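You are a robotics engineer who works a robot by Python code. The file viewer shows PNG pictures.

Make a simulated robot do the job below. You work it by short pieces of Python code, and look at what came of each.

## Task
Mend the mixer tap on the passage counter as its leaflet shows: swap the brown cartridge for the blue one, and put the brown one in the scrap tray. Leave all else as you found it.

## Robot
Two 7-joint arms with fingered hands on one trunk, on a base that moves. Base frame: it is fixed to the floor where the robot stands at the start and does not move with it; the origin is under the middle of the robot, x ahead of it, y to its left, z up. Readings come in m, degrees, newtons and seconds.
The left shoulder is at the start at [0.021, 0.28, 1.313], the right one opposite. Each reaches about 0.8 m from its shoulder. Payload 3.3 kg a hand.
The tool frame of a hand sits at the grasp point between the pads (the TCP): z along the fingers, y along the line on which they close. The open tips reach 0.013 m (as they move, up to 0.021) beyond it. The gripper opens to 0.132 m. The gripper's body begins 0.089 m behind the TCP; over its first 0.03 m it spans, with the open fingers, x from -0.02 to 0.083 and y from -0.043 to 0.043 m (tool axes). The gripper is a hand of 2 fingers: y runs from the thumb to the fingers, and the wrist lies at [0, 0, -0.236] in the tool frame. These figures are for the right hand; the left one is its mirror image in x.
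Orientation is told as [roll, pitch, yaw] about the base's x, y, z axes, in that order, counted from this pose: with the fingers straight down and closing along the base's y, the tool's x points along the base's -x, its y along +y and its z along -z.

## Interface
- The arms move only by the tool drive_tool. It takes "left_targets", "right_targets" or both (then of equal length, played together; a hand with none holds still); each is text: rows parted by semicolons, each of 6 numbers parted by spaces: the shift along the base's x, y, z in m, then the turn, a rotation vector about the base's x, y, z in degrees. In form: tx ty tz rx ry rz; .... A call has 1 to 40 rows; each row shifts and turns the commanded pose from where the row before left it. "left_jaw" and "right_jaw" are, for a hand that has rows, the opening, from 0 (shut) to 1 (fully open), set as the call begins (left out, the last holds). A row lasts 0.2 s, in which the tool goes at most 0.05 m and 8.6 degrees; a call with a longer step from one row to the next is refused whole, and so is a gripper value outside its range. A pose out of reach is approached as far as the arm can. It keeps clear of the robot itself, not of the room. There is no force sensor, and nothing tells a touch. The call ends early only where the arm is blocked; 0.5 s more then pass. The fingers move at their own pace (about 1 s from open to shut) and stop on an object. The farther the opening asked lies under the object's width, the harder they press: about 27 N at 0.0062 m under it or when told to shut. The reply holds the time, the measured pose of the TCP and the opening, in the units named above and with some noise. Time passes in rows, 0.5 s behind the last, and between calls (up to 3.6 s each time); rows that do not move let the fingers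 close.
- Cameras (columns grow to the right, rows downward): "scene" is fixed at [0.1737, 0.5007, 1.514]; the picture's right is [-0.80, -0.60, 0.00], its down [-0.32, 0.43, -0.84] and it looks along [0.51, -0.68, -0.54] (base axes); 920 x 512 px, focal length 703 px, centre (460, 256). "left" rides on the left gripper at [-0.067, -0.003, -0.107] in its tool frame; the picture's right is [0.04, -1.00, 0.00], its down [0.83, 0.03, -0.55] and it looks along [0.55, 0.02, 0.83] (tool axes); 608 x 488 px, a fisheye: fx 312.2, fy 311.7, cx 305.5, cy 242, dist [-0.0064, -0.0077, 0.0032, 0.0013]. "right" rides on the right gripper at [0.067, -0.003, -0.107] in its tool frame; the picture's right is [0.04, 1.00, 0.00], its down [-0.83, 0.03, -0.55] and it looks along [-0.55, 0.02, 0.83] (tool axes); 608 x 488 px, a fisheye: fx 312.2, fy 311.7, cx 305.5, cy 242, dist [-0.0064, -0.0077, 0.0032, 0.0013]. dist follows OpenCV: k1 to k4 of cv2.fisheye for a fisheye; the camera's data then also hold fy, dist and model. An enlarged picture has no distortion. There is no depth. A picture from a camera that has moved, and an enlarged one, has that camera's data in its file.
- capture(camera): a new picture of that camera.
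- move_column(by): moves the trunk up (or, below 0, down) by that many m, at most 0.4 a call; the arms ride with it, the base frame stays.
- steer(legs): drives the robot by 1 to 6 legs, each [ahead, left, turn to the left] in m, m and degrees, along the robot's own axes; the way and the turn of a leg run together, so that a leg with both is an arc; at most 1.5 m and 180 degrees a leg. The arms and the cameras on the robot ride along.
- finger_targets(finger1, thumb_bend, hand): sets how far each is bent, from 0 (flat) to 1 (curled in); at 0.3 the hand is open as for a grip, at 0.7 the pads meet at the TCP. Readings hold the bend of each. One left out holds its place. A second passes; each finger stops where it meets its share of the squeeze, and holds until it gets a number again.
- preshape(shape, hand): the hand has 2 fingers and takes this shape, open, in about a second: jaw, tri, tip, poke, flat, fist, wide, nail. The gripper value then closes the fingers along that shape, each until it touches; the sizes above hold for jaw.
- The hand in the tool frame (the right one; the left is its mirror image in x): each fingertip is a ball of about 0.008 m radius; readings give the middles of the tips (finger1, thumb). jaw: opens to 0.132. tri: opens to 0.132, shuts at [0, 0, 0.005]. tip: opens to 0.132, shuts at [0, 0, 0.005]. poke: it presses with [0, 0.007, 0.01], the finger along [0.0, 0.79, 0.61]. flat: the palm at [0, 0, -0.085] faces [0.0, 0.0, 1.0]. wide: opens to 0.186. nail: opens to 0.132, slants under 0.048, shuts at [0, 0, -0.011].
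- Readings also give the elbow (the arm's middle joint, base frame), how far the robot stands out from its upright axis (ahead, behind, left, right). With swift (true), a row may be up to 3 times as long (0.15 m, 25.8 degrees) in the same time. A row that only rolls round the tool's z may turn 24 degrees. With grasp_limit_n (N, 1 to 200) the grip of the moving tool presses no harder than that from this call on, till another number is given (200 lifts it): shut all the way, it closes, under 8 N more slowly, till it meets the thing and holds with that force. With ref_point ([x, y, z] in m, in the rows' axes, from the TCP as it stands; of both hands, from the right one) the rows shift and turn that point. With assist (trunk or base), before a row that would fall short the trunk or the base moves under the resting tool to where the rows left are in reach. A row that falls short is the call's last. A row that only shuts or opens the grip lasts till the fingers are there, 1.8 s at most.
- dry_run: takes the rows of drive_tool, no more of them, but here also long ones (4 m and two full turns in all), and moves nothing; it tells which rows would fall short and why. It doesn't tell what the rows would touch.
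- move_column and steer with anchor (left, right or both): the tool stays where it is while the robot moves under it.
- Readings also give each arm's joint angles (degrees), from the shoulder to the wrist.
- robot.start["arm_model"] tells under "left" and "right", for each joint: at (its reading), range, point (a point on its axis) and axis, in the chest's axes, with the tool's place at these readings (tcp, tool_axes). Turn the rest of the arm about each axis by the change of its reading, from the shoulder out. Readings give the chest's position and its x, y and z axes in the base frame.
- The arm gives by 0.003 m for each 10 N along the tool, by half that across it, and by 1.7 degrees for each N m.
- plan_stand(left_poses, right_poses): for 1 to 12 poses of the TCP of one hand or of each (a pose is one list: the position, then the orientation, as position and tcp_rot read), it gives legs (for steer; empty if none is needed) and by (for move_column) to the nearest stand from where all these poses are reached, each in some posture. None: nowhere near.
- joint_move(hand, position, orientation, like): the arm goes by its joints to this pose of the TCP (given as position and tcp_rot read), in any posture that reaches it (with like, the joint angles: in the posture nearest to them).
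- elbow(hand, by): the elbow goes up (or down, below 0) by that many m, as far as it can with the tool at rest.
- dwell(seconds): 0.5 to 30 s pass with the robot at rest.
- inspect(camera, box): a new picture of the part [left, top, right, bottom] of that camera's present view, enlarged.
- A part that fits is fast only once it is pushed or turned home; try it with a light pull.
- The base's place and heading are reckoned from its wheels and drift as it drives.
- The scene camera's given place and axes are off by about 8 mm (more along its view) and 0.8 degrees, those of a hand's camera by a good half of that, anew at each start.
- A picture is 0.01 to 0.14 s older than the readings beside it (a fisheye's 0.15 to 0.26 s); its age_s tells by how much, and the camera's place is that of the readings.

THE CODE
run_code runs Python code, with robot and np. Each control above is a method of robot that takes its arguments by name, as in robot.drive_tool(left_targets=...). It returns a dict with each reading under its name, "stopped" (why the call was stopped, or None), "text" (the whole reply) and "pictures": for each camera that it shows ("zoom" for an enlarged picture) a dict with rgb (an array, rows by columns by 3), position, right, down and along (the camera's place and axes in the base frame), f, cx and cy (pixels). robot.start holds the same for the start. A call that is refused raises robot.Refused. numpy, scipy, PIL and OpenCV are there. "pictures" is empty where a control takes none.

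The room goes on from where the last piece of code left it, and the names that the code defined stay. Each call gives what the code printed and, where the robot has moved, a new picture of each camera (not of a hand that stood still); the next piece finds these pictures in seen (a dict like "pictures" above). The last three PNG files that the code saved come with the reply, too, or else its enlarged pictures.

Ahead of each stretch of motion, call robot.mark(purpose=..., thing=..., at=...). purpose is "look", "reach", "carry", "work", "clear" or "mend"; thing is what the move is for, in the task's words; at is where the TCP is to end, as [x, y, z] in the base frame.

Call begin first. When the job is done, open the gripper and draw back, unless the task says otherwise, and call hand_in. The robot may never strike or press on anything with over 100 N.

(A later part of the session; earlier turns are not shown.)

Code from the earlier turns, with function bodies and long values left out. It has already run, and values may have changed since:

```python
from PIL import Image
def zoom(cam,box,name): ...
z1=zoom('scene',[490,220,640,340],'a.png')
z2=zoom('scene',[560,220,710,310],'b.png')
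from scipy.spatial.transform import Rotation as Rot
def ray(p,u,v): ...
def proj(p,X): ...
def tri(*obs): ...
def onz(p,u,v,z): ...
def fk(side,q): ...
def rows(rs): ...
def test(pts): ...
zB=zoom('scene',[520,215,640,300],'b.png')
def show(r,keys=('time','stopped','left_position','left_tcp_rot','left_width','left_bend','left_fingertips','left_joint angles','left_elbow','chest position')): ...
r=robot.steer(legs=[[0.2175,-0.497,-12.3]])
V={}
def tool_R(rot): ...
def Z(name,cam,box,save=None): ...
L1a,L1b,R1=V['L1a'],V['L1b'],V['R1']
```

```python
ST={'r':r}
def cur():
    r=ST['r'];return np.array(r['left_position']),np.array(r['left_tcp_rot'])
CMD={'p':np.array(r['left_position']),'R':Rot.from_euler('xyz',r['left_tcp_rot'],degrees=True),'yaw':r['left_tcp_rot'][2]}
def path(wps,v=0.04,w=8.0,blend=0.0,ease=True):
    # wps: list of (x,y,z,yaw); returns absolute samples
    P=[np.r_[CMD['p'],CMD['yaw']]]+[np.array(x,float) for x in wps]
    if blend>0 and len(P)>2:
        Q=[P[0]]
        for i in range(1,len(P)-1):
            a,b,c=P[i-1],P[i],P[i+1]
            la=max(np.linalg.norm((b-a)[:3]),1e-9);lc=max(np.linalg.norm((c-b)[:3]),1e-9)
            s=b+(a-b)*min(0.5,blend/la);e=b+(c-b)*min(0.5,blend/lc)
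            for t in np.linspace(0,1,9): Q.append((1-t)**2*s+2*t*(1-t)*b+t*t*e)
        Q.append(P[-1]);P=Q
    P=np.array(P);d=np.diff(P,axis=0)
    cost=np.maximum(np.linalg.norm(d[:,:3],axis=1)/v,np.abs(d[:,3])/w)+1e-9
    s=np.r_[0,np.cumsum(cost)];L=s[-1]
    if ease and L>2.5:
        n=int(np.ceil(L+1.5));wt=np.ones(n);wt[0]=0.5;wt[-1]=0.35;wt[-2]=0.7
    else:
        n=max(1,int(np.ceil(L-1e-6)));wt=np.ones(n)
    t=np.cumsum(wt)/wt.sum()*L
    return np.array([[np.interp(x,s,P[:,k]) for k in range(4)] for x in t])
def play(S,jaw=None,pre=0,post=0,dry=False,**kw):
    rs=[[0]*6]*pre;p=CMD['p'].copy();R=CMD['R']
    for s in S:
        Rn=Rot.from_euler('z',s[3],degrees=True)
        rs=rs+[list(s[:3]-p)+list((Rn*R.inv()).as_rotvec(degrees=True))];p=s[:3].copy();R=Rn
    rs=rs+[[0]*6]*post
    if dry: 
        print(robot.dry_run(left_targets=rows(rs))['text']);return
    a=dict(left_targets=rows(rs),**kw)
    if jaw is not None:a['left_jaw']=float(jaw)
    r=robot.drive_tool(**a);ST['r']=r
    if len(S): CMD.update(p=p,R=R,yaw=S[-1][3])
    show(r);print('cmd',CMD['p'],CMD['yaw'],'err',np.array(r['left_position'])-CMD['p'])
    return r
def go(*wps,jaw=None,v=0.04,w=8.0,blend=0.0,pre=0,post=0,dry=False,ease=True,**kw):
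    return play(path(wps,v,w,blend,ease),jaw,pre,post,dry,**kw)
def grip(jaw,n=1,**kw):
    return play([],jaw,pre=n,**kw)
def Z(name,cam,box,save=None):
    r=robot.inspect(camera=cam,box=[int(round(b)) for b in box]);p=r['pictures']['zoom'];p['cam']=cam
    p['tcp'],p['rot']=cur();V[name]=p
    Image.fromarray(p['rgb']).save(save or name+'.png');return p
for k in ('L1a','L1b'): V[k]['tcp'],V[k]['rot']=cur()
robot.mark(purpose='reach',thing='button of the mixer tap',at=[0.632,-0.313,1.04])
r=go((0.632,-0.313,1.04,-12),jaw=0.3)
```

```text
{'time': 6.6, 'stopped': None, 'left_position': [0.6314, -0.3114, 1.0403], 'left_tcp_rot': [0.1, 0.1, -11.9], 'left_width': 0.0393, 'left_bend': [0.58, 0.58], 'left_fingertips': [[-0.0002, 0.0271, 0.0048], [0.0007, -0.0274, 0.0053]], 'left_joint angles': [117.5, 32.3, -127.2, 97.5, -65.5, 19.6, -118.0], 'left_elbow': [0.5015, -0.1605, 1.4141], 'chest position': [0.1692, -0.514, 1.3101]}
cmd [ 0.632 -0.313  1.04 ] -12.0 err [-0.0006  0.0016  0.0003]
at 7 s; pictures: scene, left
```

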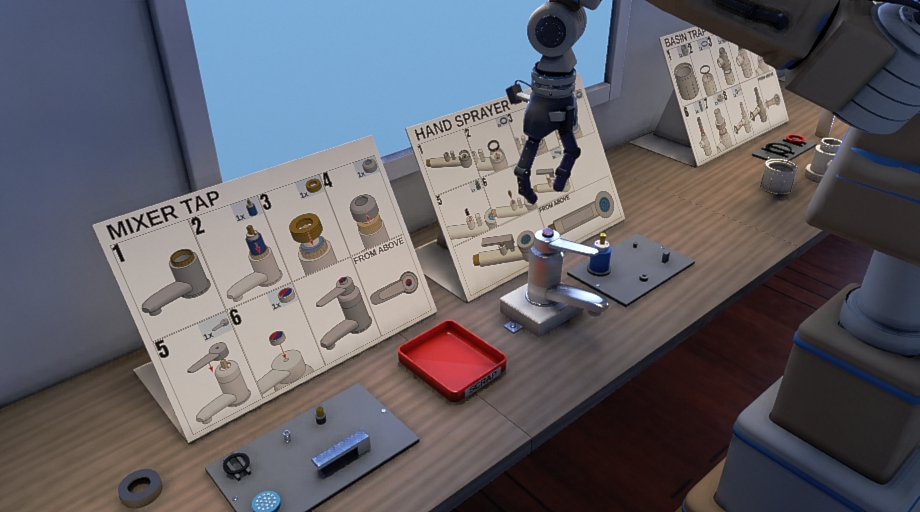

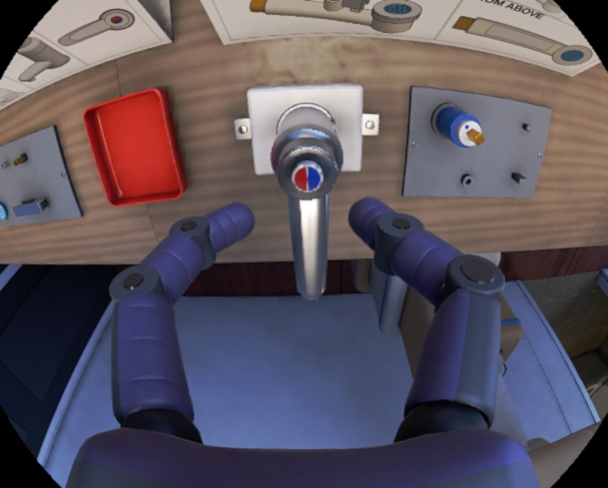

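```python
Z('L2a','left',[230,80,390,240]);Z('L2b','left',[400,65,560,225]);Z('S2','scene',[470,150,650,250])
for k in ('L2a','L2b'): print(k,{a:b for a,b in V[k].items() if a!='rgb'})
for i in range(4):
    rr=robot.capture(camera='left');print({k:v for k,v in rr.items() if k not in('pictures',)},rr['pictures']['left']['position'],rr['pictures']['left']['along'])
```

```text
L2a {'position': array([ 0.6969, -0.329 ,  1.148 ]), 'right': array([-0.2474, -0.9689, -0.0024]), 'down': array([-0.8064,  0.2045,  0.5549]), 'along': array([-0.5371,  0.1392, -0.8319]), 'f': 1039.6, 'cx': 286.0, 'cy': 614.3, 'age_s': 0.208, 'cam': 'left', 'tcp': array([ 0.6314, -0.3114,  1.0403]), 'rot': array([  0.1,   0.1, -11.9])}
L2b {'position': array([ 0.6969, -0.329 ,  1.148 ]), 'right': array([-0.2474, -0.9689, -0.0024]), 'down': array([-0.8064,  0.2045,  0.5549]), 'along': array([-0.5371,  0.1392, -0.8319]), 'f': 624.3, 'cx': -195.4, 'cy': 601.1, 'age_s': 0.208, 'cam': 'left', 'tcp': array([ 0.6314, -0.3114,  1.0403]), 'rot': array([  0.1,   0.1, -11.9])}
{'stopped': None, 'text': 'taken', 'taken': ''} [ 0.6969 -0.329   1.148 ] [-0.5371  0.1392 -0.8319]
{'stopped': None, 'text': 'taken', 'taken': ''} [ 0.6969 -0.329   1.148 ] [-0.5371  0.1392 -0.8319]
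{'stopped': None, 'text': 'taken', 'taken': ''} [ 0.6969 -0.329   1.148 ] [-0.5371  0.1392 -0.8319]
{'stopped': None, 'text': 'taken', 'taken': ''} [ 0.6969 -0.329   1.148 ] [-0.5371  0.1392 -0.8319]
at 7 s; pictures: L2a.png, L2b.png, S2.png
```

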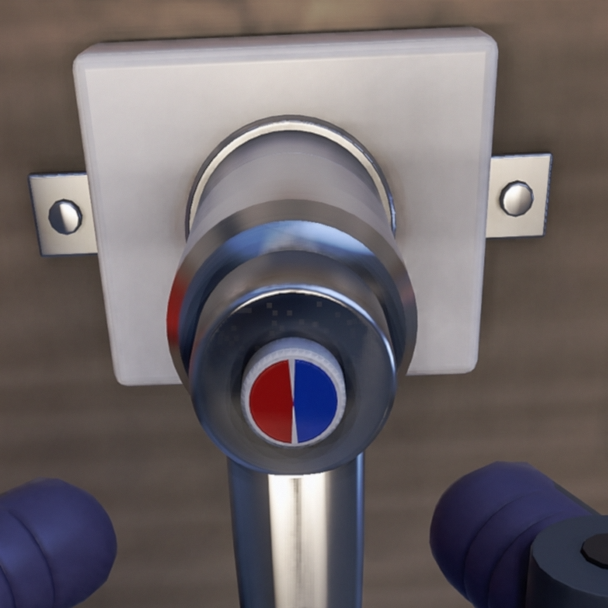

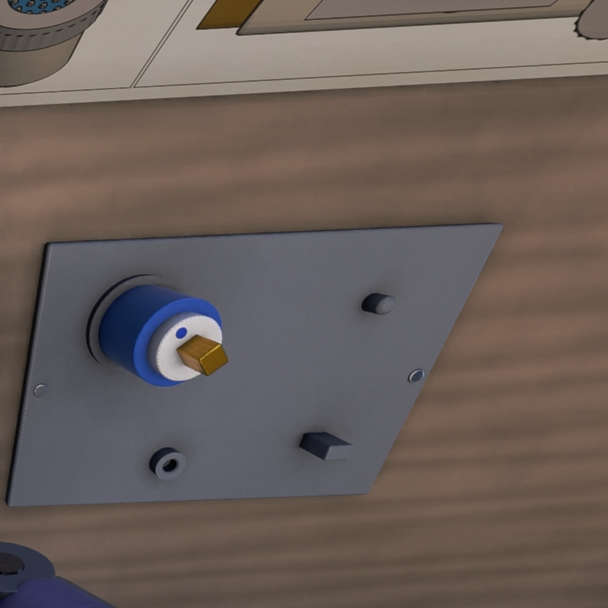

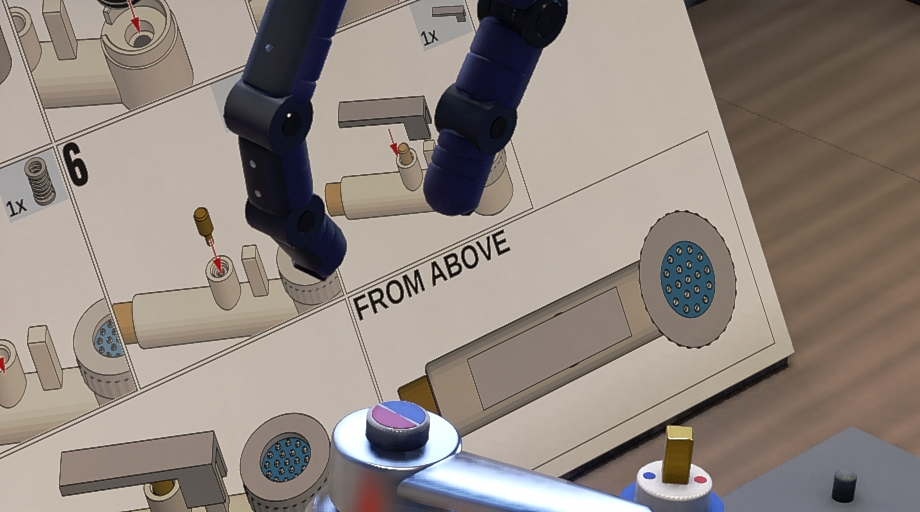

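```python
from scipy.optimize import least_squares
for n,p in dict(z1=z1,z2=z2,zB=zB).items(): p['cam']='scene';V[n]=p
OBS=[ # view, point, u, v
('zB','button',267,97),('L1b','button',172,391),('L2a','button',293.5,401.5),('S2','button',398,415),
('zB','stem',599,117),('z2','stem',278,81),('L1a','stem',81,167),('R1','stem',435,438),('L2b','stem',214,360),
('zB','ring',846,367),('z2','ring',511,317),('L1a','ring',310,424),('R1','ring',342,280),('L2b','ring',170,465),
('z2','post',639,185),('L1a','post',473,390),('R1','post',227,295),('L2b','post',338,453),
('zB','s1',569,423),('z2','s1',250,371),('L1a','s1',120,317),('R1','s1',397,351),('L2b','s1',40.5,390),
('z2','s2',619,155),('L1a','s2',561,295),('R1','s2',104,339),('L2b','s2',417,376),
('z2','peg',461,128),('L1a','peg',453,177),('R1','peg',146,402),('L2b','peg',387,305),
('zB','red',623,173),('L1a','red',134,207),('R1','red',399,417),
('zB','blue',563,168),('L2b','blue',181.5,333),
('z2','c1',410,480),('L1a','c1',161,492),('R1','c1',492,236),('L2b','c1',11,504),
('z2','c2',801,234),('L1a','c2',584,474),('R1','c2',153,222),('L2b','c2',368,493),
('z2','c3',469,76),('L1a','c3',565,70),('R1','c3',43,436),('L2b','c3',503,225),
('z2','c4',73,294),('L1a','c4',38,99),('L2b','c4',50,243),
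('z1','tabL',238,444),('L2a','tabL',65,217),('L2a','tabR',517,199),('R1','tabR',445,384),('L1b','tabR',450,427),
]
TIPS=[('L2a',[-0.0002,0.0271,0.0048],53,542),('L2a',[0.0007,-0.0274,0.0053],494,525)]
def corr(p,x):
    q=dict(p);B=np.c_[p['right'],p['down'],p['along']]
    U,_,Wt=np.linalg.svd(B);B=U@Wt
    q['position']=p['position']+B@x[:3];B2=B@Rot.from_rotvec(x[3:6]).as_matrix()
    q['right'],q['down'],q['along']=B2.T;return q
CAL={'left':np.zeros(6),'scene':np.zeros(6),'right':np.zeros(6)};PT={}
def C(v): 
    p=V[v] if isinstance(v,str) else v
    return corr(p,CAL[p['cam']])
def bundle(verbose=True):
    names=sorted({o[1] for o in OBS})
    X0=[PT[n] if n in PT else tri(*[(V[o[0]],o[2],o[3]) for o in OBS if o[1]==n])[0] for n in names]
    poses=sorted({tuple(V[o[0]]['position']) for o in OBS if V[o[0]]['cam']=='left'})
    x0=np.r_[CAL['left'],CAL['scene'],CAL['right'],np.zeros(6*len(poses)),np.ravel(X0)]
    k0=18+6*len(poses)
    def f(x,rep=False):
        cal={'left':x[:6],'scene':x[6:12],'right':x[12:18]};P=dict(zip(names,x[k0:].reshape(-1,3)));res=[];cc={}
        for v,n,u,w in OBS:
            if v not in cc:
                c=corr(V[v],cal[V[v]['cam']])
                if V[v]['cam']=='left':
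                    i=poses.index(tuple(V[v]['position']));c=corr(c,x[18+6*i:24+6*i])
                cc[v]=c
            e=proj(cc[v],P[n])-[u,w];res+=list(e/1.2)
            if rep and np.linalg.norm(e)>2.5: print('  res',v,n,e)
        for v,t,u,w in TIPS:
            p=V[v];X=p['tcp']+tool_R(p['rot'])@t;e=proj(corr(p,cal[p['cam']]),X)-[u,w];res+=list(e/3)
            if rep: print('  tip',v,e)
        res+=list(x[:3]/0.003)+list(x[3:6]/0.007)+list(x[6:9]/0.012)+list(x[9:12]/0.015)+list(x[12:15]/0.003)+list(x[15:18]/0.007)
        d=x[18:k0].reshape(-1,6);res+=list((d/np.array([.0003]*3+[.0012]*3)).ravel())
        return np.array(res)
    s=least_squares(f,x0,x_scale=0.001,loss='soft_l1');x=s.x
    CAL.update(left=x[:6],scene=x[6:12],right=x[12:18]);PT.update(zip(names,x[k0:].reshape(-1,3)))
    if verbose:
        f(x,True);print('cost',s.cost)
        for k in CAL: print(k,CAL[k][:3],np.degrees(CAL[k][3:]))
        for n in names: print(n,PT[n])
bundle()
```

```text
tip L2a [ 0.726  -2.3499]
  tip L2a [-0.7431  4.6078]
cost 12.551565255999659
left [0.0002 0.0031 0.0026] [-0.3544  0.4382 -0.1863]
scene [ 0.0009 -0.0001  0.005 ] [-0.097  -0.3317 -0.1101]
right [ 0.0007 -0.0032 -0.0069] [ 0.0765  0.1289 -0.0306]
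blue [ 0.6079 -0.4612  0.8842]
button [ 0.6223 -0.3123  0.9725]
c1 [ 0.5182 -0.4035  0.8281]
c2 [ 0.4778 -0.5964  0.828 ]
c3 [ 0.6028 -0.6224  0.8286]
c4 [ 0.6433 -0.4294  0.8278]
peg [ 0.5836 -0.5731  0.8392]
post [ 0.519  -0.5596  0.849 ]
red [ 0.5932 -0.4693  0.884 ]
ring [ 0.5257 -0.4852  0.8367]
s1 [ 0.5793 -0.4226  0.8296]
s2 [ 0.5415 -0.6036  0.8296]
stem [ 0.6007 -0.4652  0.9017]
tabL [ 0.6362 -0.2479  0.829 ]
tabR [ 0.6088 -0.3777  0.8274]
at 7 s; pictures: none, as the robot has not moved
```

```python
from PIL import ImageDraw
def overlay(v,circles=(),pts=(),lines=(),name='o.png',crop=None,scale=1):
    c=C(v);im=Image.fromarray(c['rgb'])
    if crop is None: crop=(0,0,im.width,im.height)
    im=im.crop(crop);im=im.resize((int(im.width*scale),int(im.height*scale)),Image.LANCZOS);d=ImageDraw.Draw(im)
    T=lambda X:tuple((proj(c,X)+0.5-crop[:2])*scale)
    for (x,y,z,r) in circles:
        for a in np.linspace(0,2*np.pi,60,endpoint=False):
            u,w=T([x+r*np.cos(a),y+r*np.sin(a),z]);d.ellipse([u-.8,w-.8,u+.8,w+.8],fill=(0,255,0))
    for X in pts:
        u,w=T(X);d.line([u-5,w,u+5,w],fill=(255,255,0));d.line([u,w-5,u,w+5],fill=(255,255,0))
    for A,B in lines: d.line([T(A),T(B)],fill=(0,255,255))
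    im.save(name);return im
bx,by,bz=PT['button']
cs=[(bx,by,bz-0.0005,0.0092),(bx,by,bz-0.0075,0.0092),(bx,by,bz-0.008,0.019),(bx,by,bz-0.029,0.019),(bx,by,bz-0.04,0.026),(bx,by,bz-0.062,0.026),(bx,by,0.853,0.029)]
overlay('zB',cs,name='a.png',crop=(100,50,420,512),scale=2)
overlay('L2a',cs,name='b.png',crop=(130,90,460,500),scale=2)
overlay('L1b',cs,name='c.png',crop=(120,320,420,500),scale=3)
```

```text
at 7 s; pictures: a.png, b.png, c.png
```

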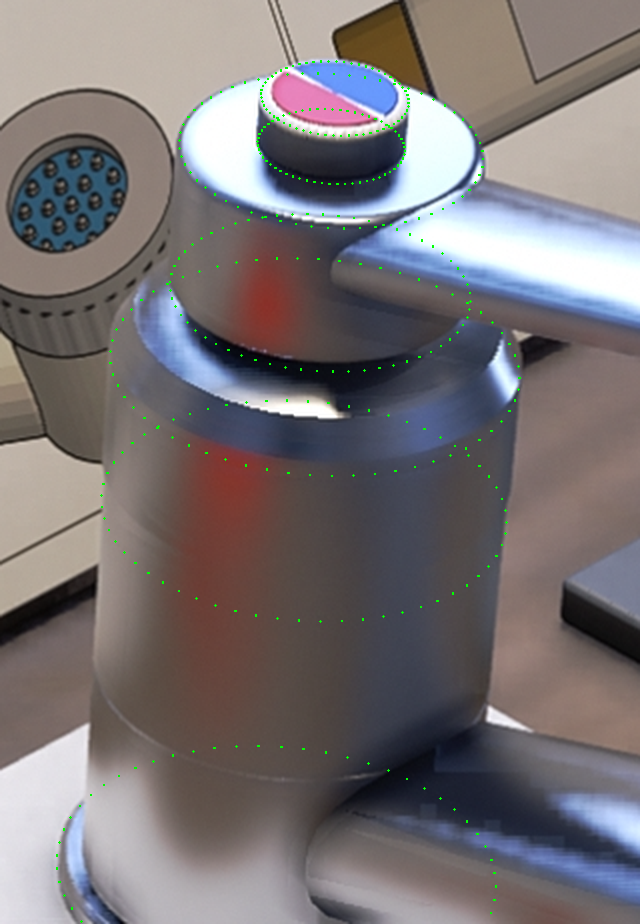

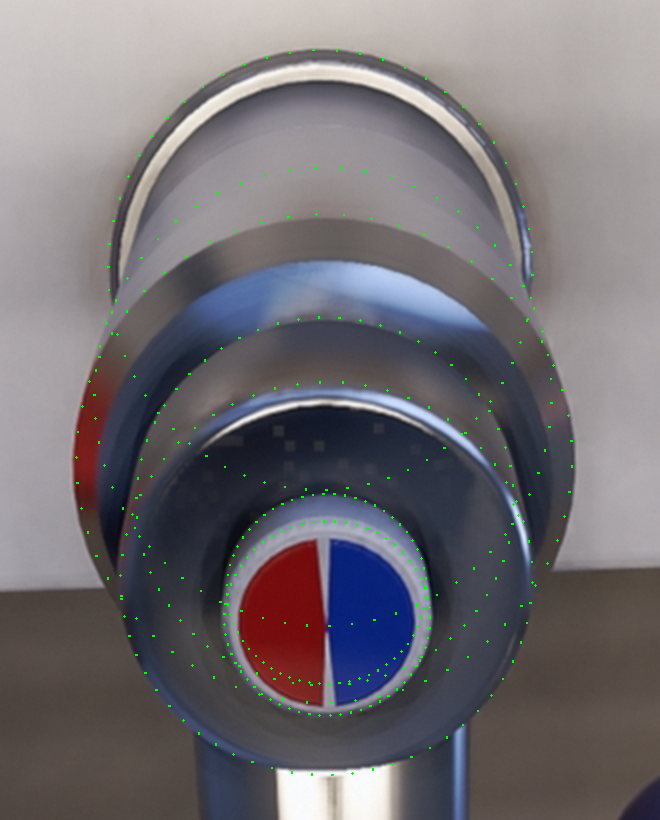

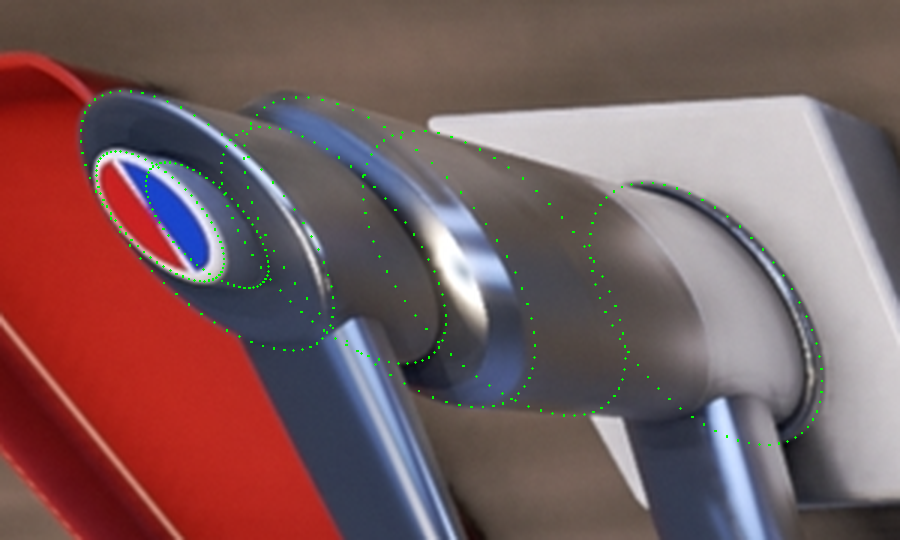

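```python
def rebase():
    p,rot=cur();CMD['p']=p.copy()
rebase()
robot.mark(purpose='reach',thing='button of the mixer tap',at=[0.6223,-0.3123,0.98])
r=go((0.6223,-0.3123,1.005,-12),(0.6223,-0.3123,0.981,-12),jaw=0.24,v=0.02,blend=0.01)
Z('L3a','left',[220,140,390,310]);Z('L3b','left',[420,20,600,200]);Z('S3','scene',[480,180,630,265])
```

```text
{'time': 7.8, 'stopped': None, 'left_position': [0.6219, -0.3139, 0.9821], 'left_tcp_rot': [0.2, 0.2, -11.9], 'left_width': 0.0325, 'left_bend': [0.61, 0.6], 'left_fingertips': [[0.0001, 0.0234, 0.0058], [-0.0004, -0.0239, 0.0044]], 'left_joint angles': [106.5, 33.5, -123.7, 97.3, -64.1, 10.3, -117.8], 'left_elbow': [0.5179, -0.1582, 1.3697], 'chest position': [0.1696, -0.5152, 1.3135]}
cmd [ 0.6223 -0.3123  0.981 ] -12.0 err [-0.0004 -0.0016  0.0011]
at 8 s; pictures: scene, left, L3a.png, L3b.png, S3.png
```

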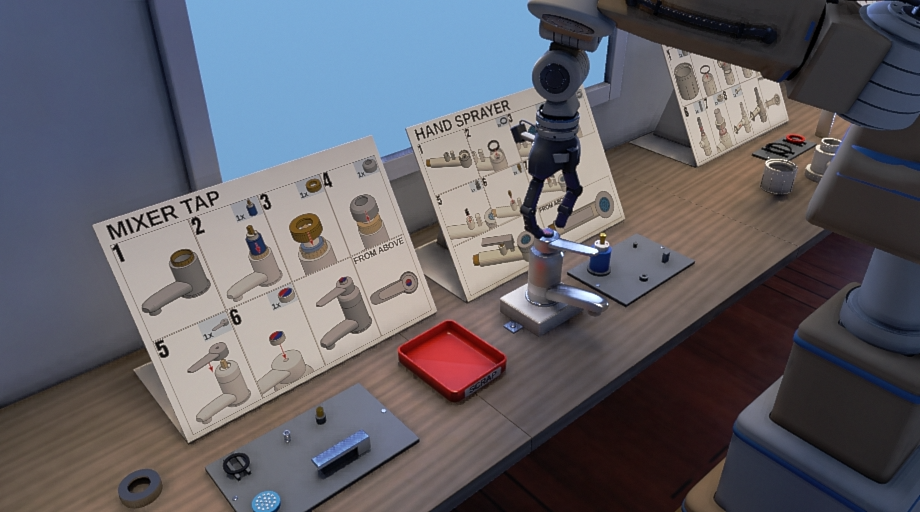

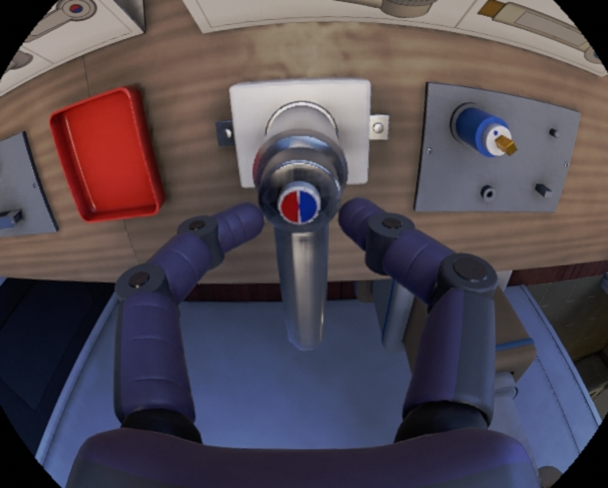

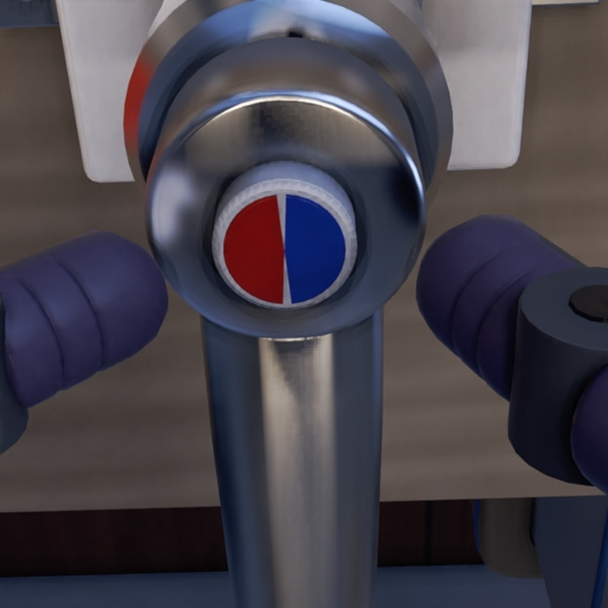

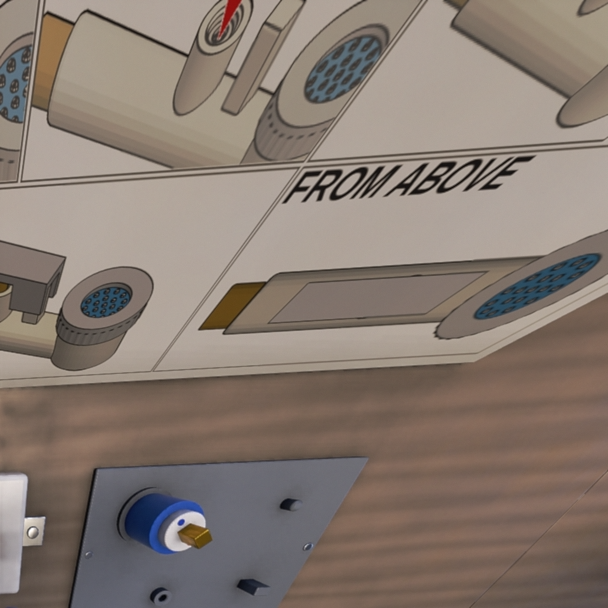

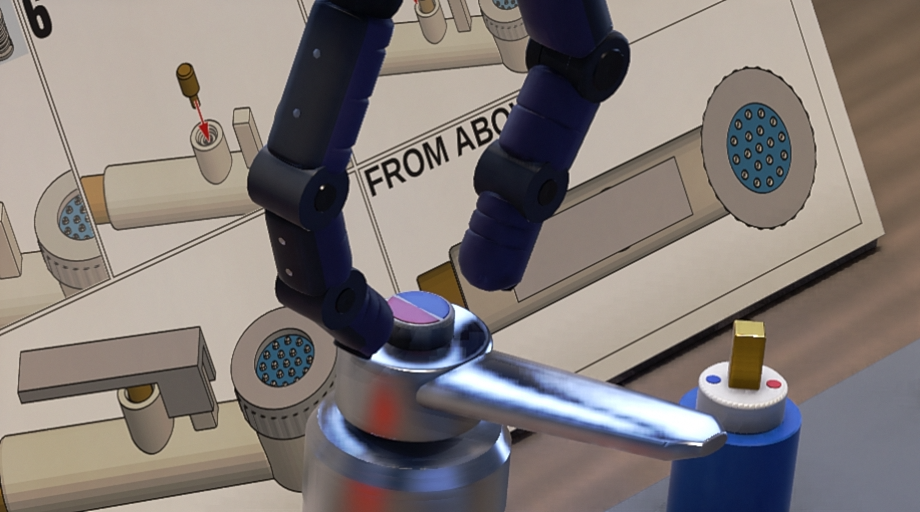

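```python
OBS+=[('L3a','button',284.5,249.5),('L3b','stem',204,538),('L3b','blue',181.5,522.5),('L3b','s1',88.5,554),('L3b','s2',307.5,547),('L3b','c3',367,458),('L3b','c4',98,468),('L3b','ring',162,598),('L3b','tabR',32.5,533),('L3b','peg',295,506),('L3b','post',260,591)]
f1,th=[0,0.0236,0.005],[0,-0.0238,0.005]
TIPS+=[('L3a',f1,106,295),('L3a',th,478,278),('S3',f1,362,325),('S3',th,491,260),('S2',[0,0.0272,0.005],320,252),('S2',[0,-0.0273,0.005],450,188)]
bundle()
def tipcheck(v,name='o.png',tips=None,crop=None,scale=1):
    c=C(v);im=Image.fromarray(c['rgb']);d=ImageDraw.Draw(im)
    for t in tips or ST['r']['left_fingertips']:
        X=c['tcp']+tool_R(c['rot'])@t;u,w=proj(c,X);rr=0.008*c['f']/((X-c['position'])@c['along'])
        d.ellipse([u-rr,w-rr,u+rr,w+rr],outline=(0,255,0))
    im.save(name)
tipcheck('L3a','a.png',[f1,th]);tipcheck('S3','b.png',[f1,th])
def intool(X):
    p,rot=cur();return tool_R(rot).T@(np.array(X)-p)
print('button in tool',intool(PT['button']))
```

```text
res L2a button [ 0.9068 -2.5699]
  tip L2a [ 0.5466 -2.2118]
  tip L2a [-8.2114  3.7514]
  tip L3a [-0.6682 -1.4544]
  tip L3a [8.5883 1.4435]
  tip S3 [-0.6982 -1.7199]
  tip S3 [-0.4541  1.5875]
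  tip S2 [ 0.8402 -3.4594]
  tip S2 [0.9402 3.7681]
cost 32.1543193384312
left [0.0001 0.0035 0.0004] [-0.2785  0.6611 -0.0159]
scene [-0.0022  0.0039  0.0032] [ 0.1368 -0.2187 -0.1472]
right [-0.0006 -0.002  -0.0083] [-0.0093 -0.025  -0.0734]
blue [ 0.6091 -0.4629  0.8843]
button [ 0.6238 -0.3134  0.9721]
c1 [ 0.5192 -0.4051  0.8277]
c2 [ 0.4785 -0.5986  0.8284]
c3 [ 0.6038 -0.6248  0.8292]
c4 [ 0.6448 -0.4313  0.8276]
peg [ 0.5847 -0.5753  0.8396]
post [ 0.5199 -0.5616  0.8492]
red [ 0.5944 -0.471   0.8841]
ring [ 0.5267 -0.4871  0.8366]
s1 [ 0.5805 -0.4243  0.8293]
s2 [ 0.5424 -0.6059  0.8301]
stem [ 0.602  -0.4668  0.9019]
tabL [ 0.6378 -0.2488  0.8283]
tabR [ 0.6101 -0.3792  0.827 ]
button in tool [-0.0018  0.0009  0.01  ]
at 8 s; pictures: a.png, b.png
```

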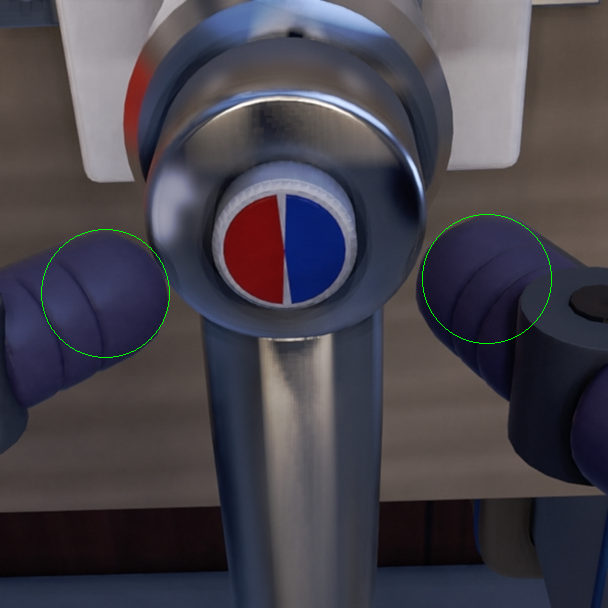

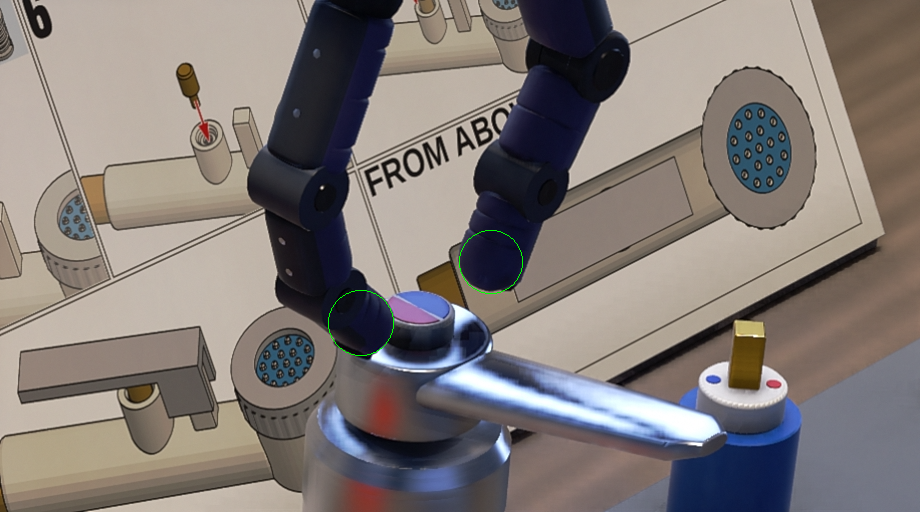

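```python
def shift(d,yaw=None,**kw):
    p=CMD['p']+np.array(d);return go((*p,CMD['yaw'] if yaw is None else yaw),**kw)
robot.mark(purpose='reach',thing='button of the mixer tap',at=[0.6238,-0.3134,0.978])
r=shift([0.0019,0.0006,-0.004])
r=grip(0,grasp_limit_n=15)
Z('L4a','left',[220,140,390,310]);Z('S4','scene',[480,180,630,265])
```

```text
{'time': 8.4, 'stopped': None, 'left_position': [0.625, -0.3131, 0.9777], 'left_tcp_rot': [0.1, 0.2, -11.9], 'left_width': 0.0325, 'left_bend': [0.61, 0.6], 'left_fingertips': [[0.0001, 0.0234, 0.0058], [-0.0004, -0.0239, 0.0044]], 'left_joint angles': [105.9, 33.4, -124.0, 96.5, -63.6, 10.1, -118.4], 'left_elbow': [0.5162, -0.1624, 1.3668], 'chest position': [0.1696, -0.5152, 1.3135]}
cmd [ 0.6242 -0.3117  0.977 ] -12.0 err [ 0.0008 -0.0014  0.0007]
{'time': 9.6, 'stopped': None, 'left_position': [0.625, -0.3128, 0.9781], 'left_tcp_rot': [0.1, 0.1, -11.9], 'left_width': 0.0227, 'left_bend': [0.63, 0.64], 'left_fingertips': [[-0.0002, 0.0206, 0.0049], [0.0005, -0.0182, 0.0041]], 'left_joint angles': [106.0, 33.4, -124.0, 96.5, -63.7, 10.1, -118.4], 'left_elbow': [0.5162, -0.1624, 1.3668], 'chest position': [0.1695, -0.515, 1.3135]}
cmd [ 0.6242 -0.3117  0.977 ] -12.0 err [ 0.0008 -0.0011  0.0011]
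at 10 s; pictures: scene, left, L4a.png, S4.png
```

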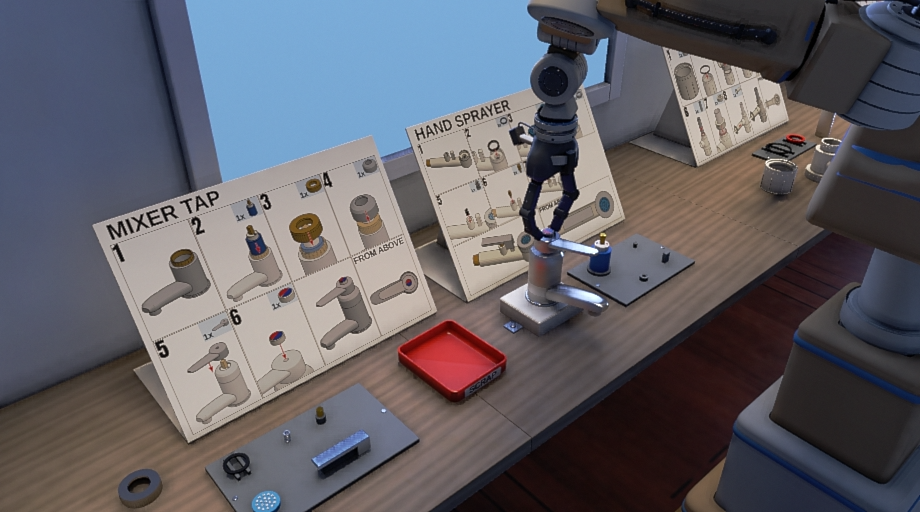

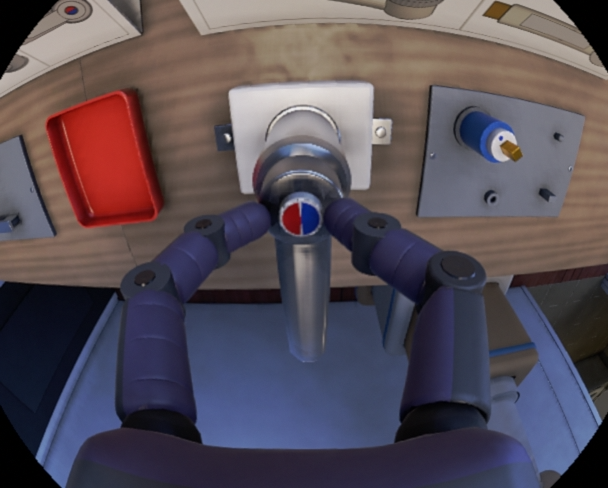

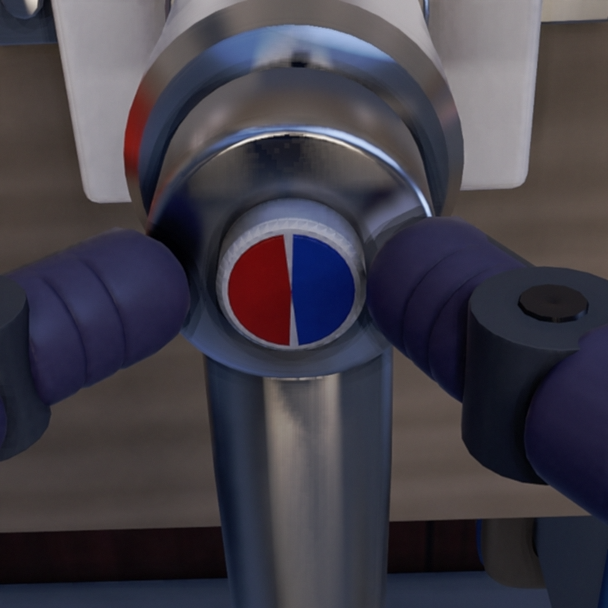

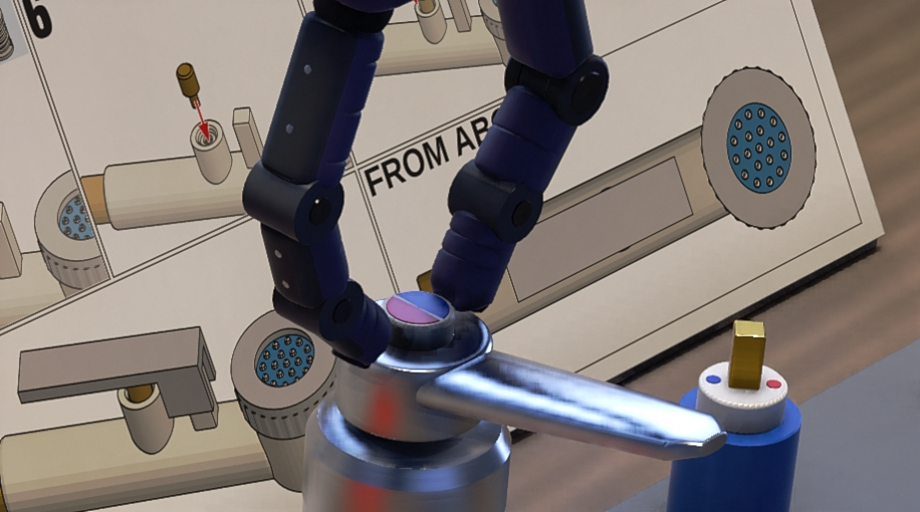

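```python
r=shift([-0.0003,0,0.001],jaw=0,post=2)
Z('L4a','left',[220,140,390,310]);Z('S4','scene',[480,180,630,265])
```

```text
{'time': 10.3, 'stopped': None, 'left_position': [0.625, -0.3129, 0.9782], 'left_tcp_rot': [0.3, 0.1, -12.0], 'left_width': 0.0224, 'left_bend': [0.63, 0.64], 'left_fingertips': [[-0.0002, 0.0206, 0.0049], [0.0005, -0.0182, 0.0041]], 'left_joint angles': [106.0, 33.3, -124.0, 96.6, -63.8, 10.0, -118.3], 'left_elbow': [0.5203, -0.1575, 1.3692], 'chest position': [0.1698, -0.5149, 1.3135]}
cmd [ 0.6239 -0.3117  0.978 ] -12.0 err [ 0.0011 -0.0012  0.0002]
at 10 s; pictures: scene, L4a.png, S4.png
```

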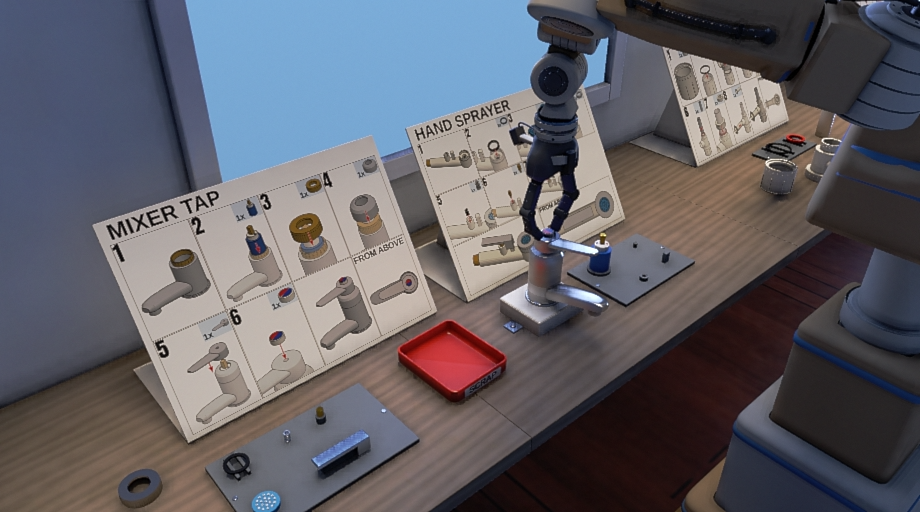

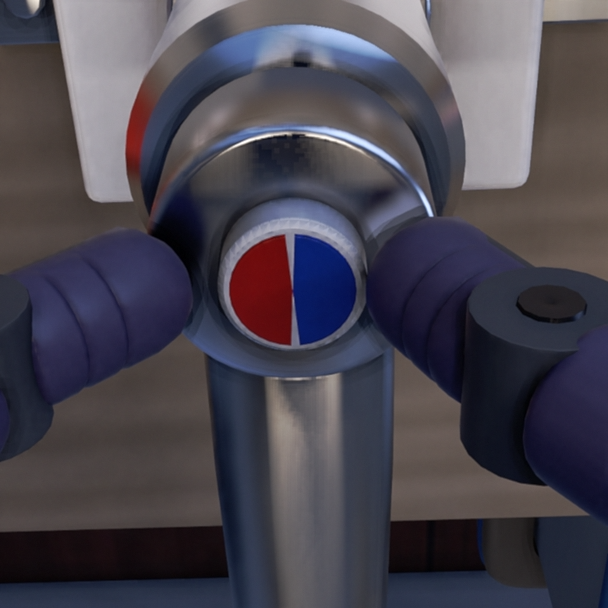

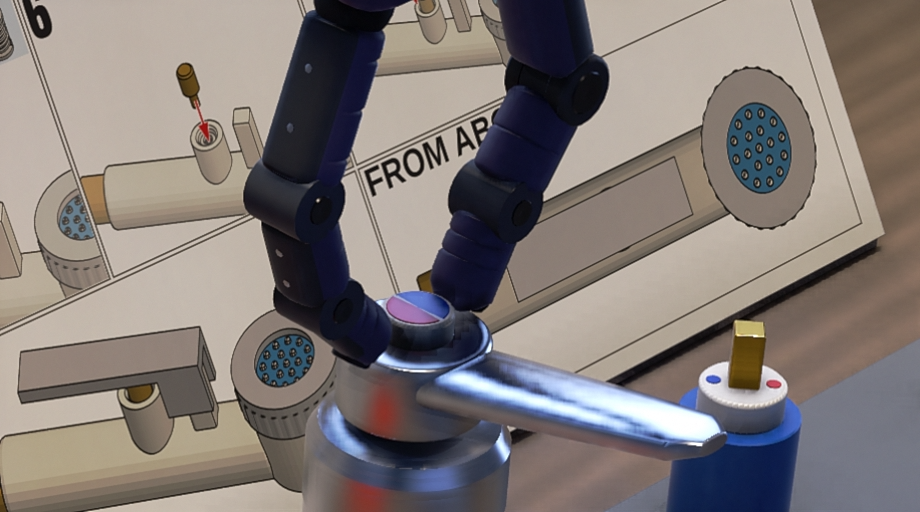

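```python
robot.mark(purpose='mend',thing='button of the mixer tap',at=[0.6243,-0.3125,0.9795])
r=shift([-0.0003,0.0003,0.0007],jaw=0.2,post=1)
r=grip(0,grasp_limit_n=15)
Z('L4a','left',[220,140,390,310]);Z('S4','scene',[480,180,630,265])
```

```text
{'time': 11.3, 'stopped': None, 'left_position': [0.6246, -0.3139, 0.9806], 'left_tcp_rot': [0.1, 0.1, -12.0], 'left_width': 0.0276, 'left_bend': [0.62, 0.61], 'left_fingertips': [[0.0002, 0.0207, 0.0053], [0.0003, -0.0218, 0.004]], 'left_joint angles': [106.2, 33.4, -123.9, 96.7, -63.8, 10.2, -118.3], 'left_elbow': [0.518, -0.1603, 1.3732], 'chest position': [0.1694, -0.5152, 1.3135]}
cmd [ 0.6236 -0.3114  0.9787] -12.0 err [ 0.001  -0.0025  0.0019]
{'time': 12.6, 'stopped': None, 'left_position': [0.624, -0.3134, 0.9807], 'left_tcp_rot': [0.1, 0.1, -12.0], 'left_width': 0.0134, 'left_bend': [0.67, 0.66], 'left_fingertips': [[-0.0001, 0.0132, 0.0053], [0.0, -0.0146, 0.0033]], 'left_joint angles': [106.2, 33.5, -123.9, 96.7, -63.9, 10.2, -118.4], 'left_elbow': [0.518, -0.1603, 1.3732], 'chest position': [0.1692, -0.515, 1.3135]}
cmd [ 0.6236 -0.3114  0.9787] -12.0 err [ 0.0004 -0.002   0.002 ]
at 13 s; pictures: scene, left, L4a.png, S4.png
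```

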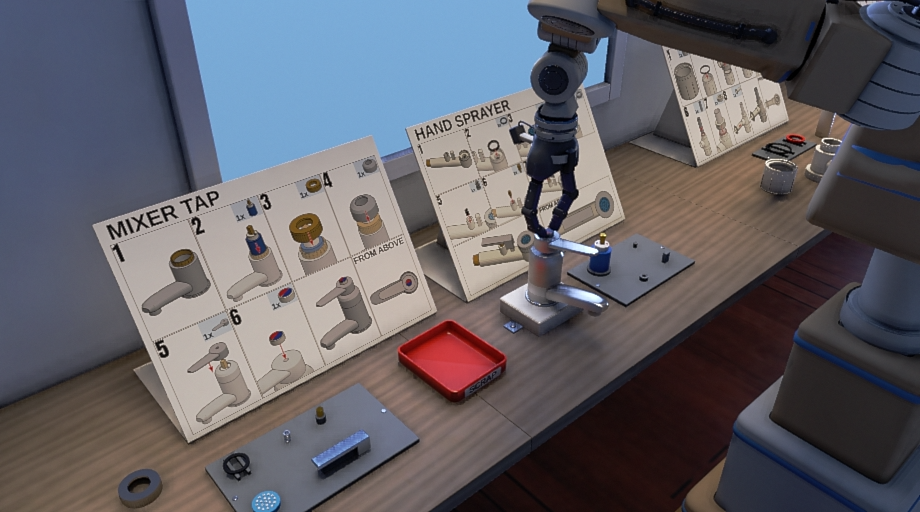

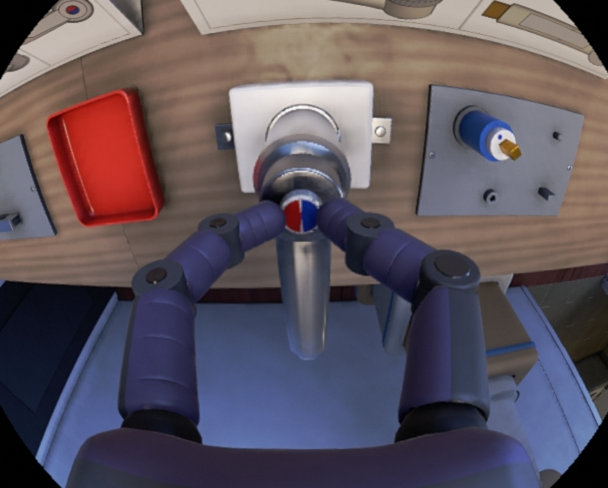

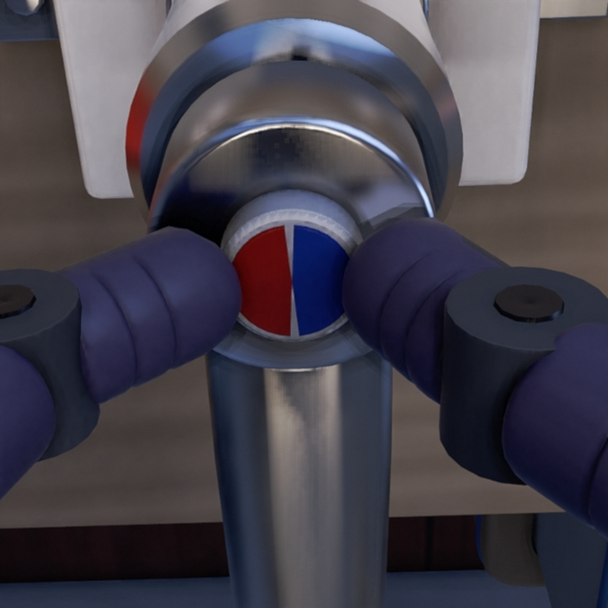

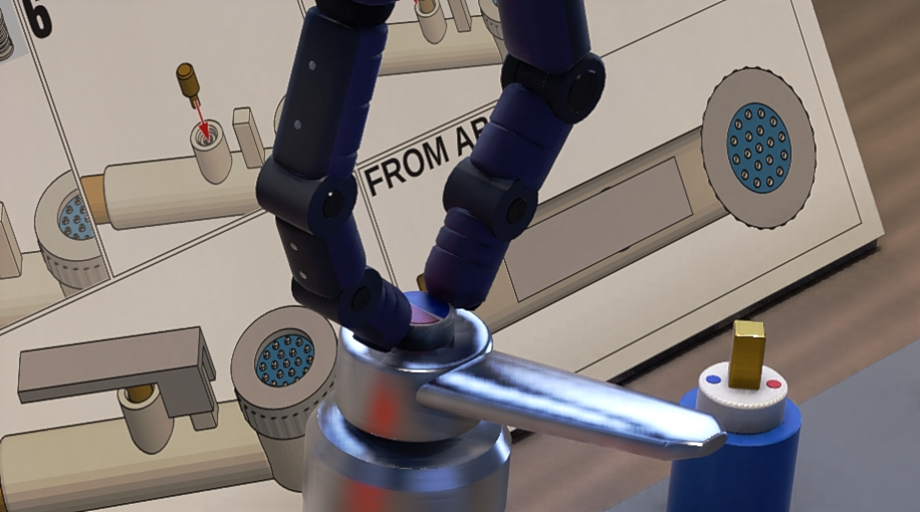

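```python
r=shift([0,0.0004,-0.0021],jaw=0.15,pre=1,post=1)
Z('L4a','left',[220,140,390,310]);Z('S4','scene',[480,180,630,265])
```

```text
{'time': 14.1, 'stopped': None, 'left_position': [0.6243, -0.3136, 0.9797], 'left_tcp_rot': [0.1, 0.1, -12.0], 'left_width': 0.0195, 'left_bend': [0.65, 0.64], 'left_fingertips': [[-0.0002, 0.0156, 0.0047], [-0.0005, -0.0185, 0.003]], 'left_joint angles': [106.0, 33.5, -123.9, 96.6, -63.7, 10.1, -118.4], 'left_elbow': [0.5184, -0.1569, 1.3664], 'chest position': [0.1692, -0.5151, 1.3139]}
cmd [ 0.6236 -0.311   0.9766] -12.0 err [ 0.0007 -0.0026  0.0031]
at 14 s; pictures: scene, left, L4a.png, S4.png
```

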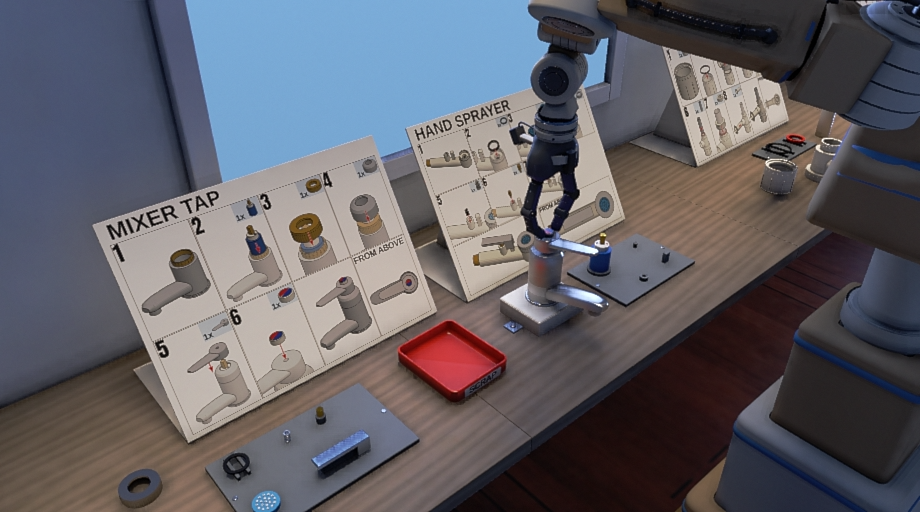

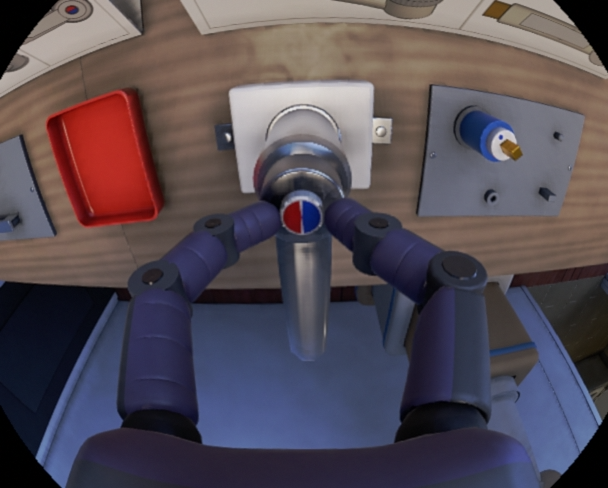

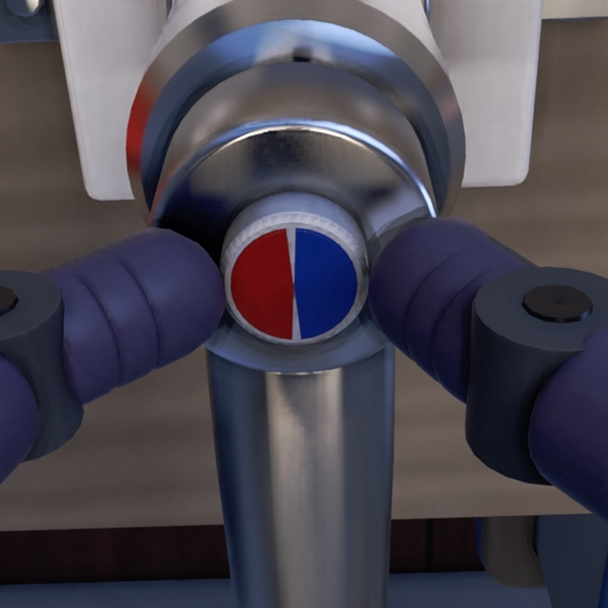

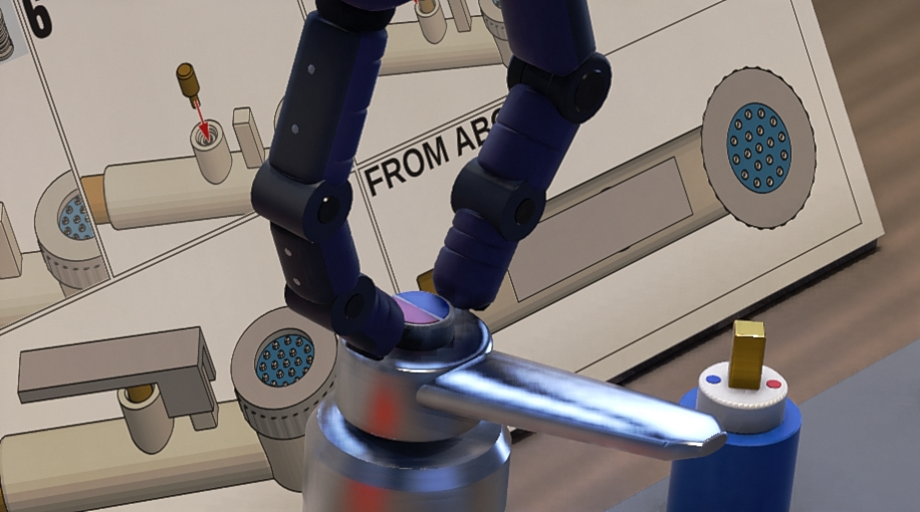

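```python
r=robot.preshape(shape='nail',hand='left');ST['r']=r;show(r)
r=grip(0.215,n=2)
Z('L5a','left',[200,130,410,340]);Z('S5','scene',[480,180,630,265])
```

```text
{'time': 15.0, 'stopped': None, 'left_position': [0.6242, -0.3123, 0.977], 'left_tcp_rot': [0.1, 0.2, -12.0], 'left_width': 0.1245, 'left_bend': [0.31, 0.32], 'left_fingertips': [[0.0, 0.0727, 0.0056], [0.0004, -0.0731, 0.005]], 'left_joint angles': [105.8, 33.5, -124.0, 96.7, -63.6, 9.9, -118.3], 'left_elbow': [0.5151, -0.1595, 1.3684], 'chest position': [0.1695, -0.5135, 1.3133]}
{'time': 17.5, 'stopped': None, 'left_position': [0.6237, -0.3134, 0.9779], 'left_tcp_rot': [0.1, 0.1, -12.0], 'left_width': 0.0298, 'left_bend': [0.66, 0.52], 'left_fingertips': [[-0.0006, 0.0218, -0.0096], [0.0, -0.0226, -0.011]], 'left_joint angles': [105.9, 33.5, -123.9, 96.7, -63.6, 9.9, -118.3], 'left_elbow': [0.5151, -0.1595, 1.3684], 'chest position': [0.169, -0.514, 1.3133]}
cmd [ 0.6236 -0.311   0.9766] -12.0 err [ 0.0001 -0.0024  0.0013]
at 18 s; pictures: scene, left, L5a.png, S5.png
```

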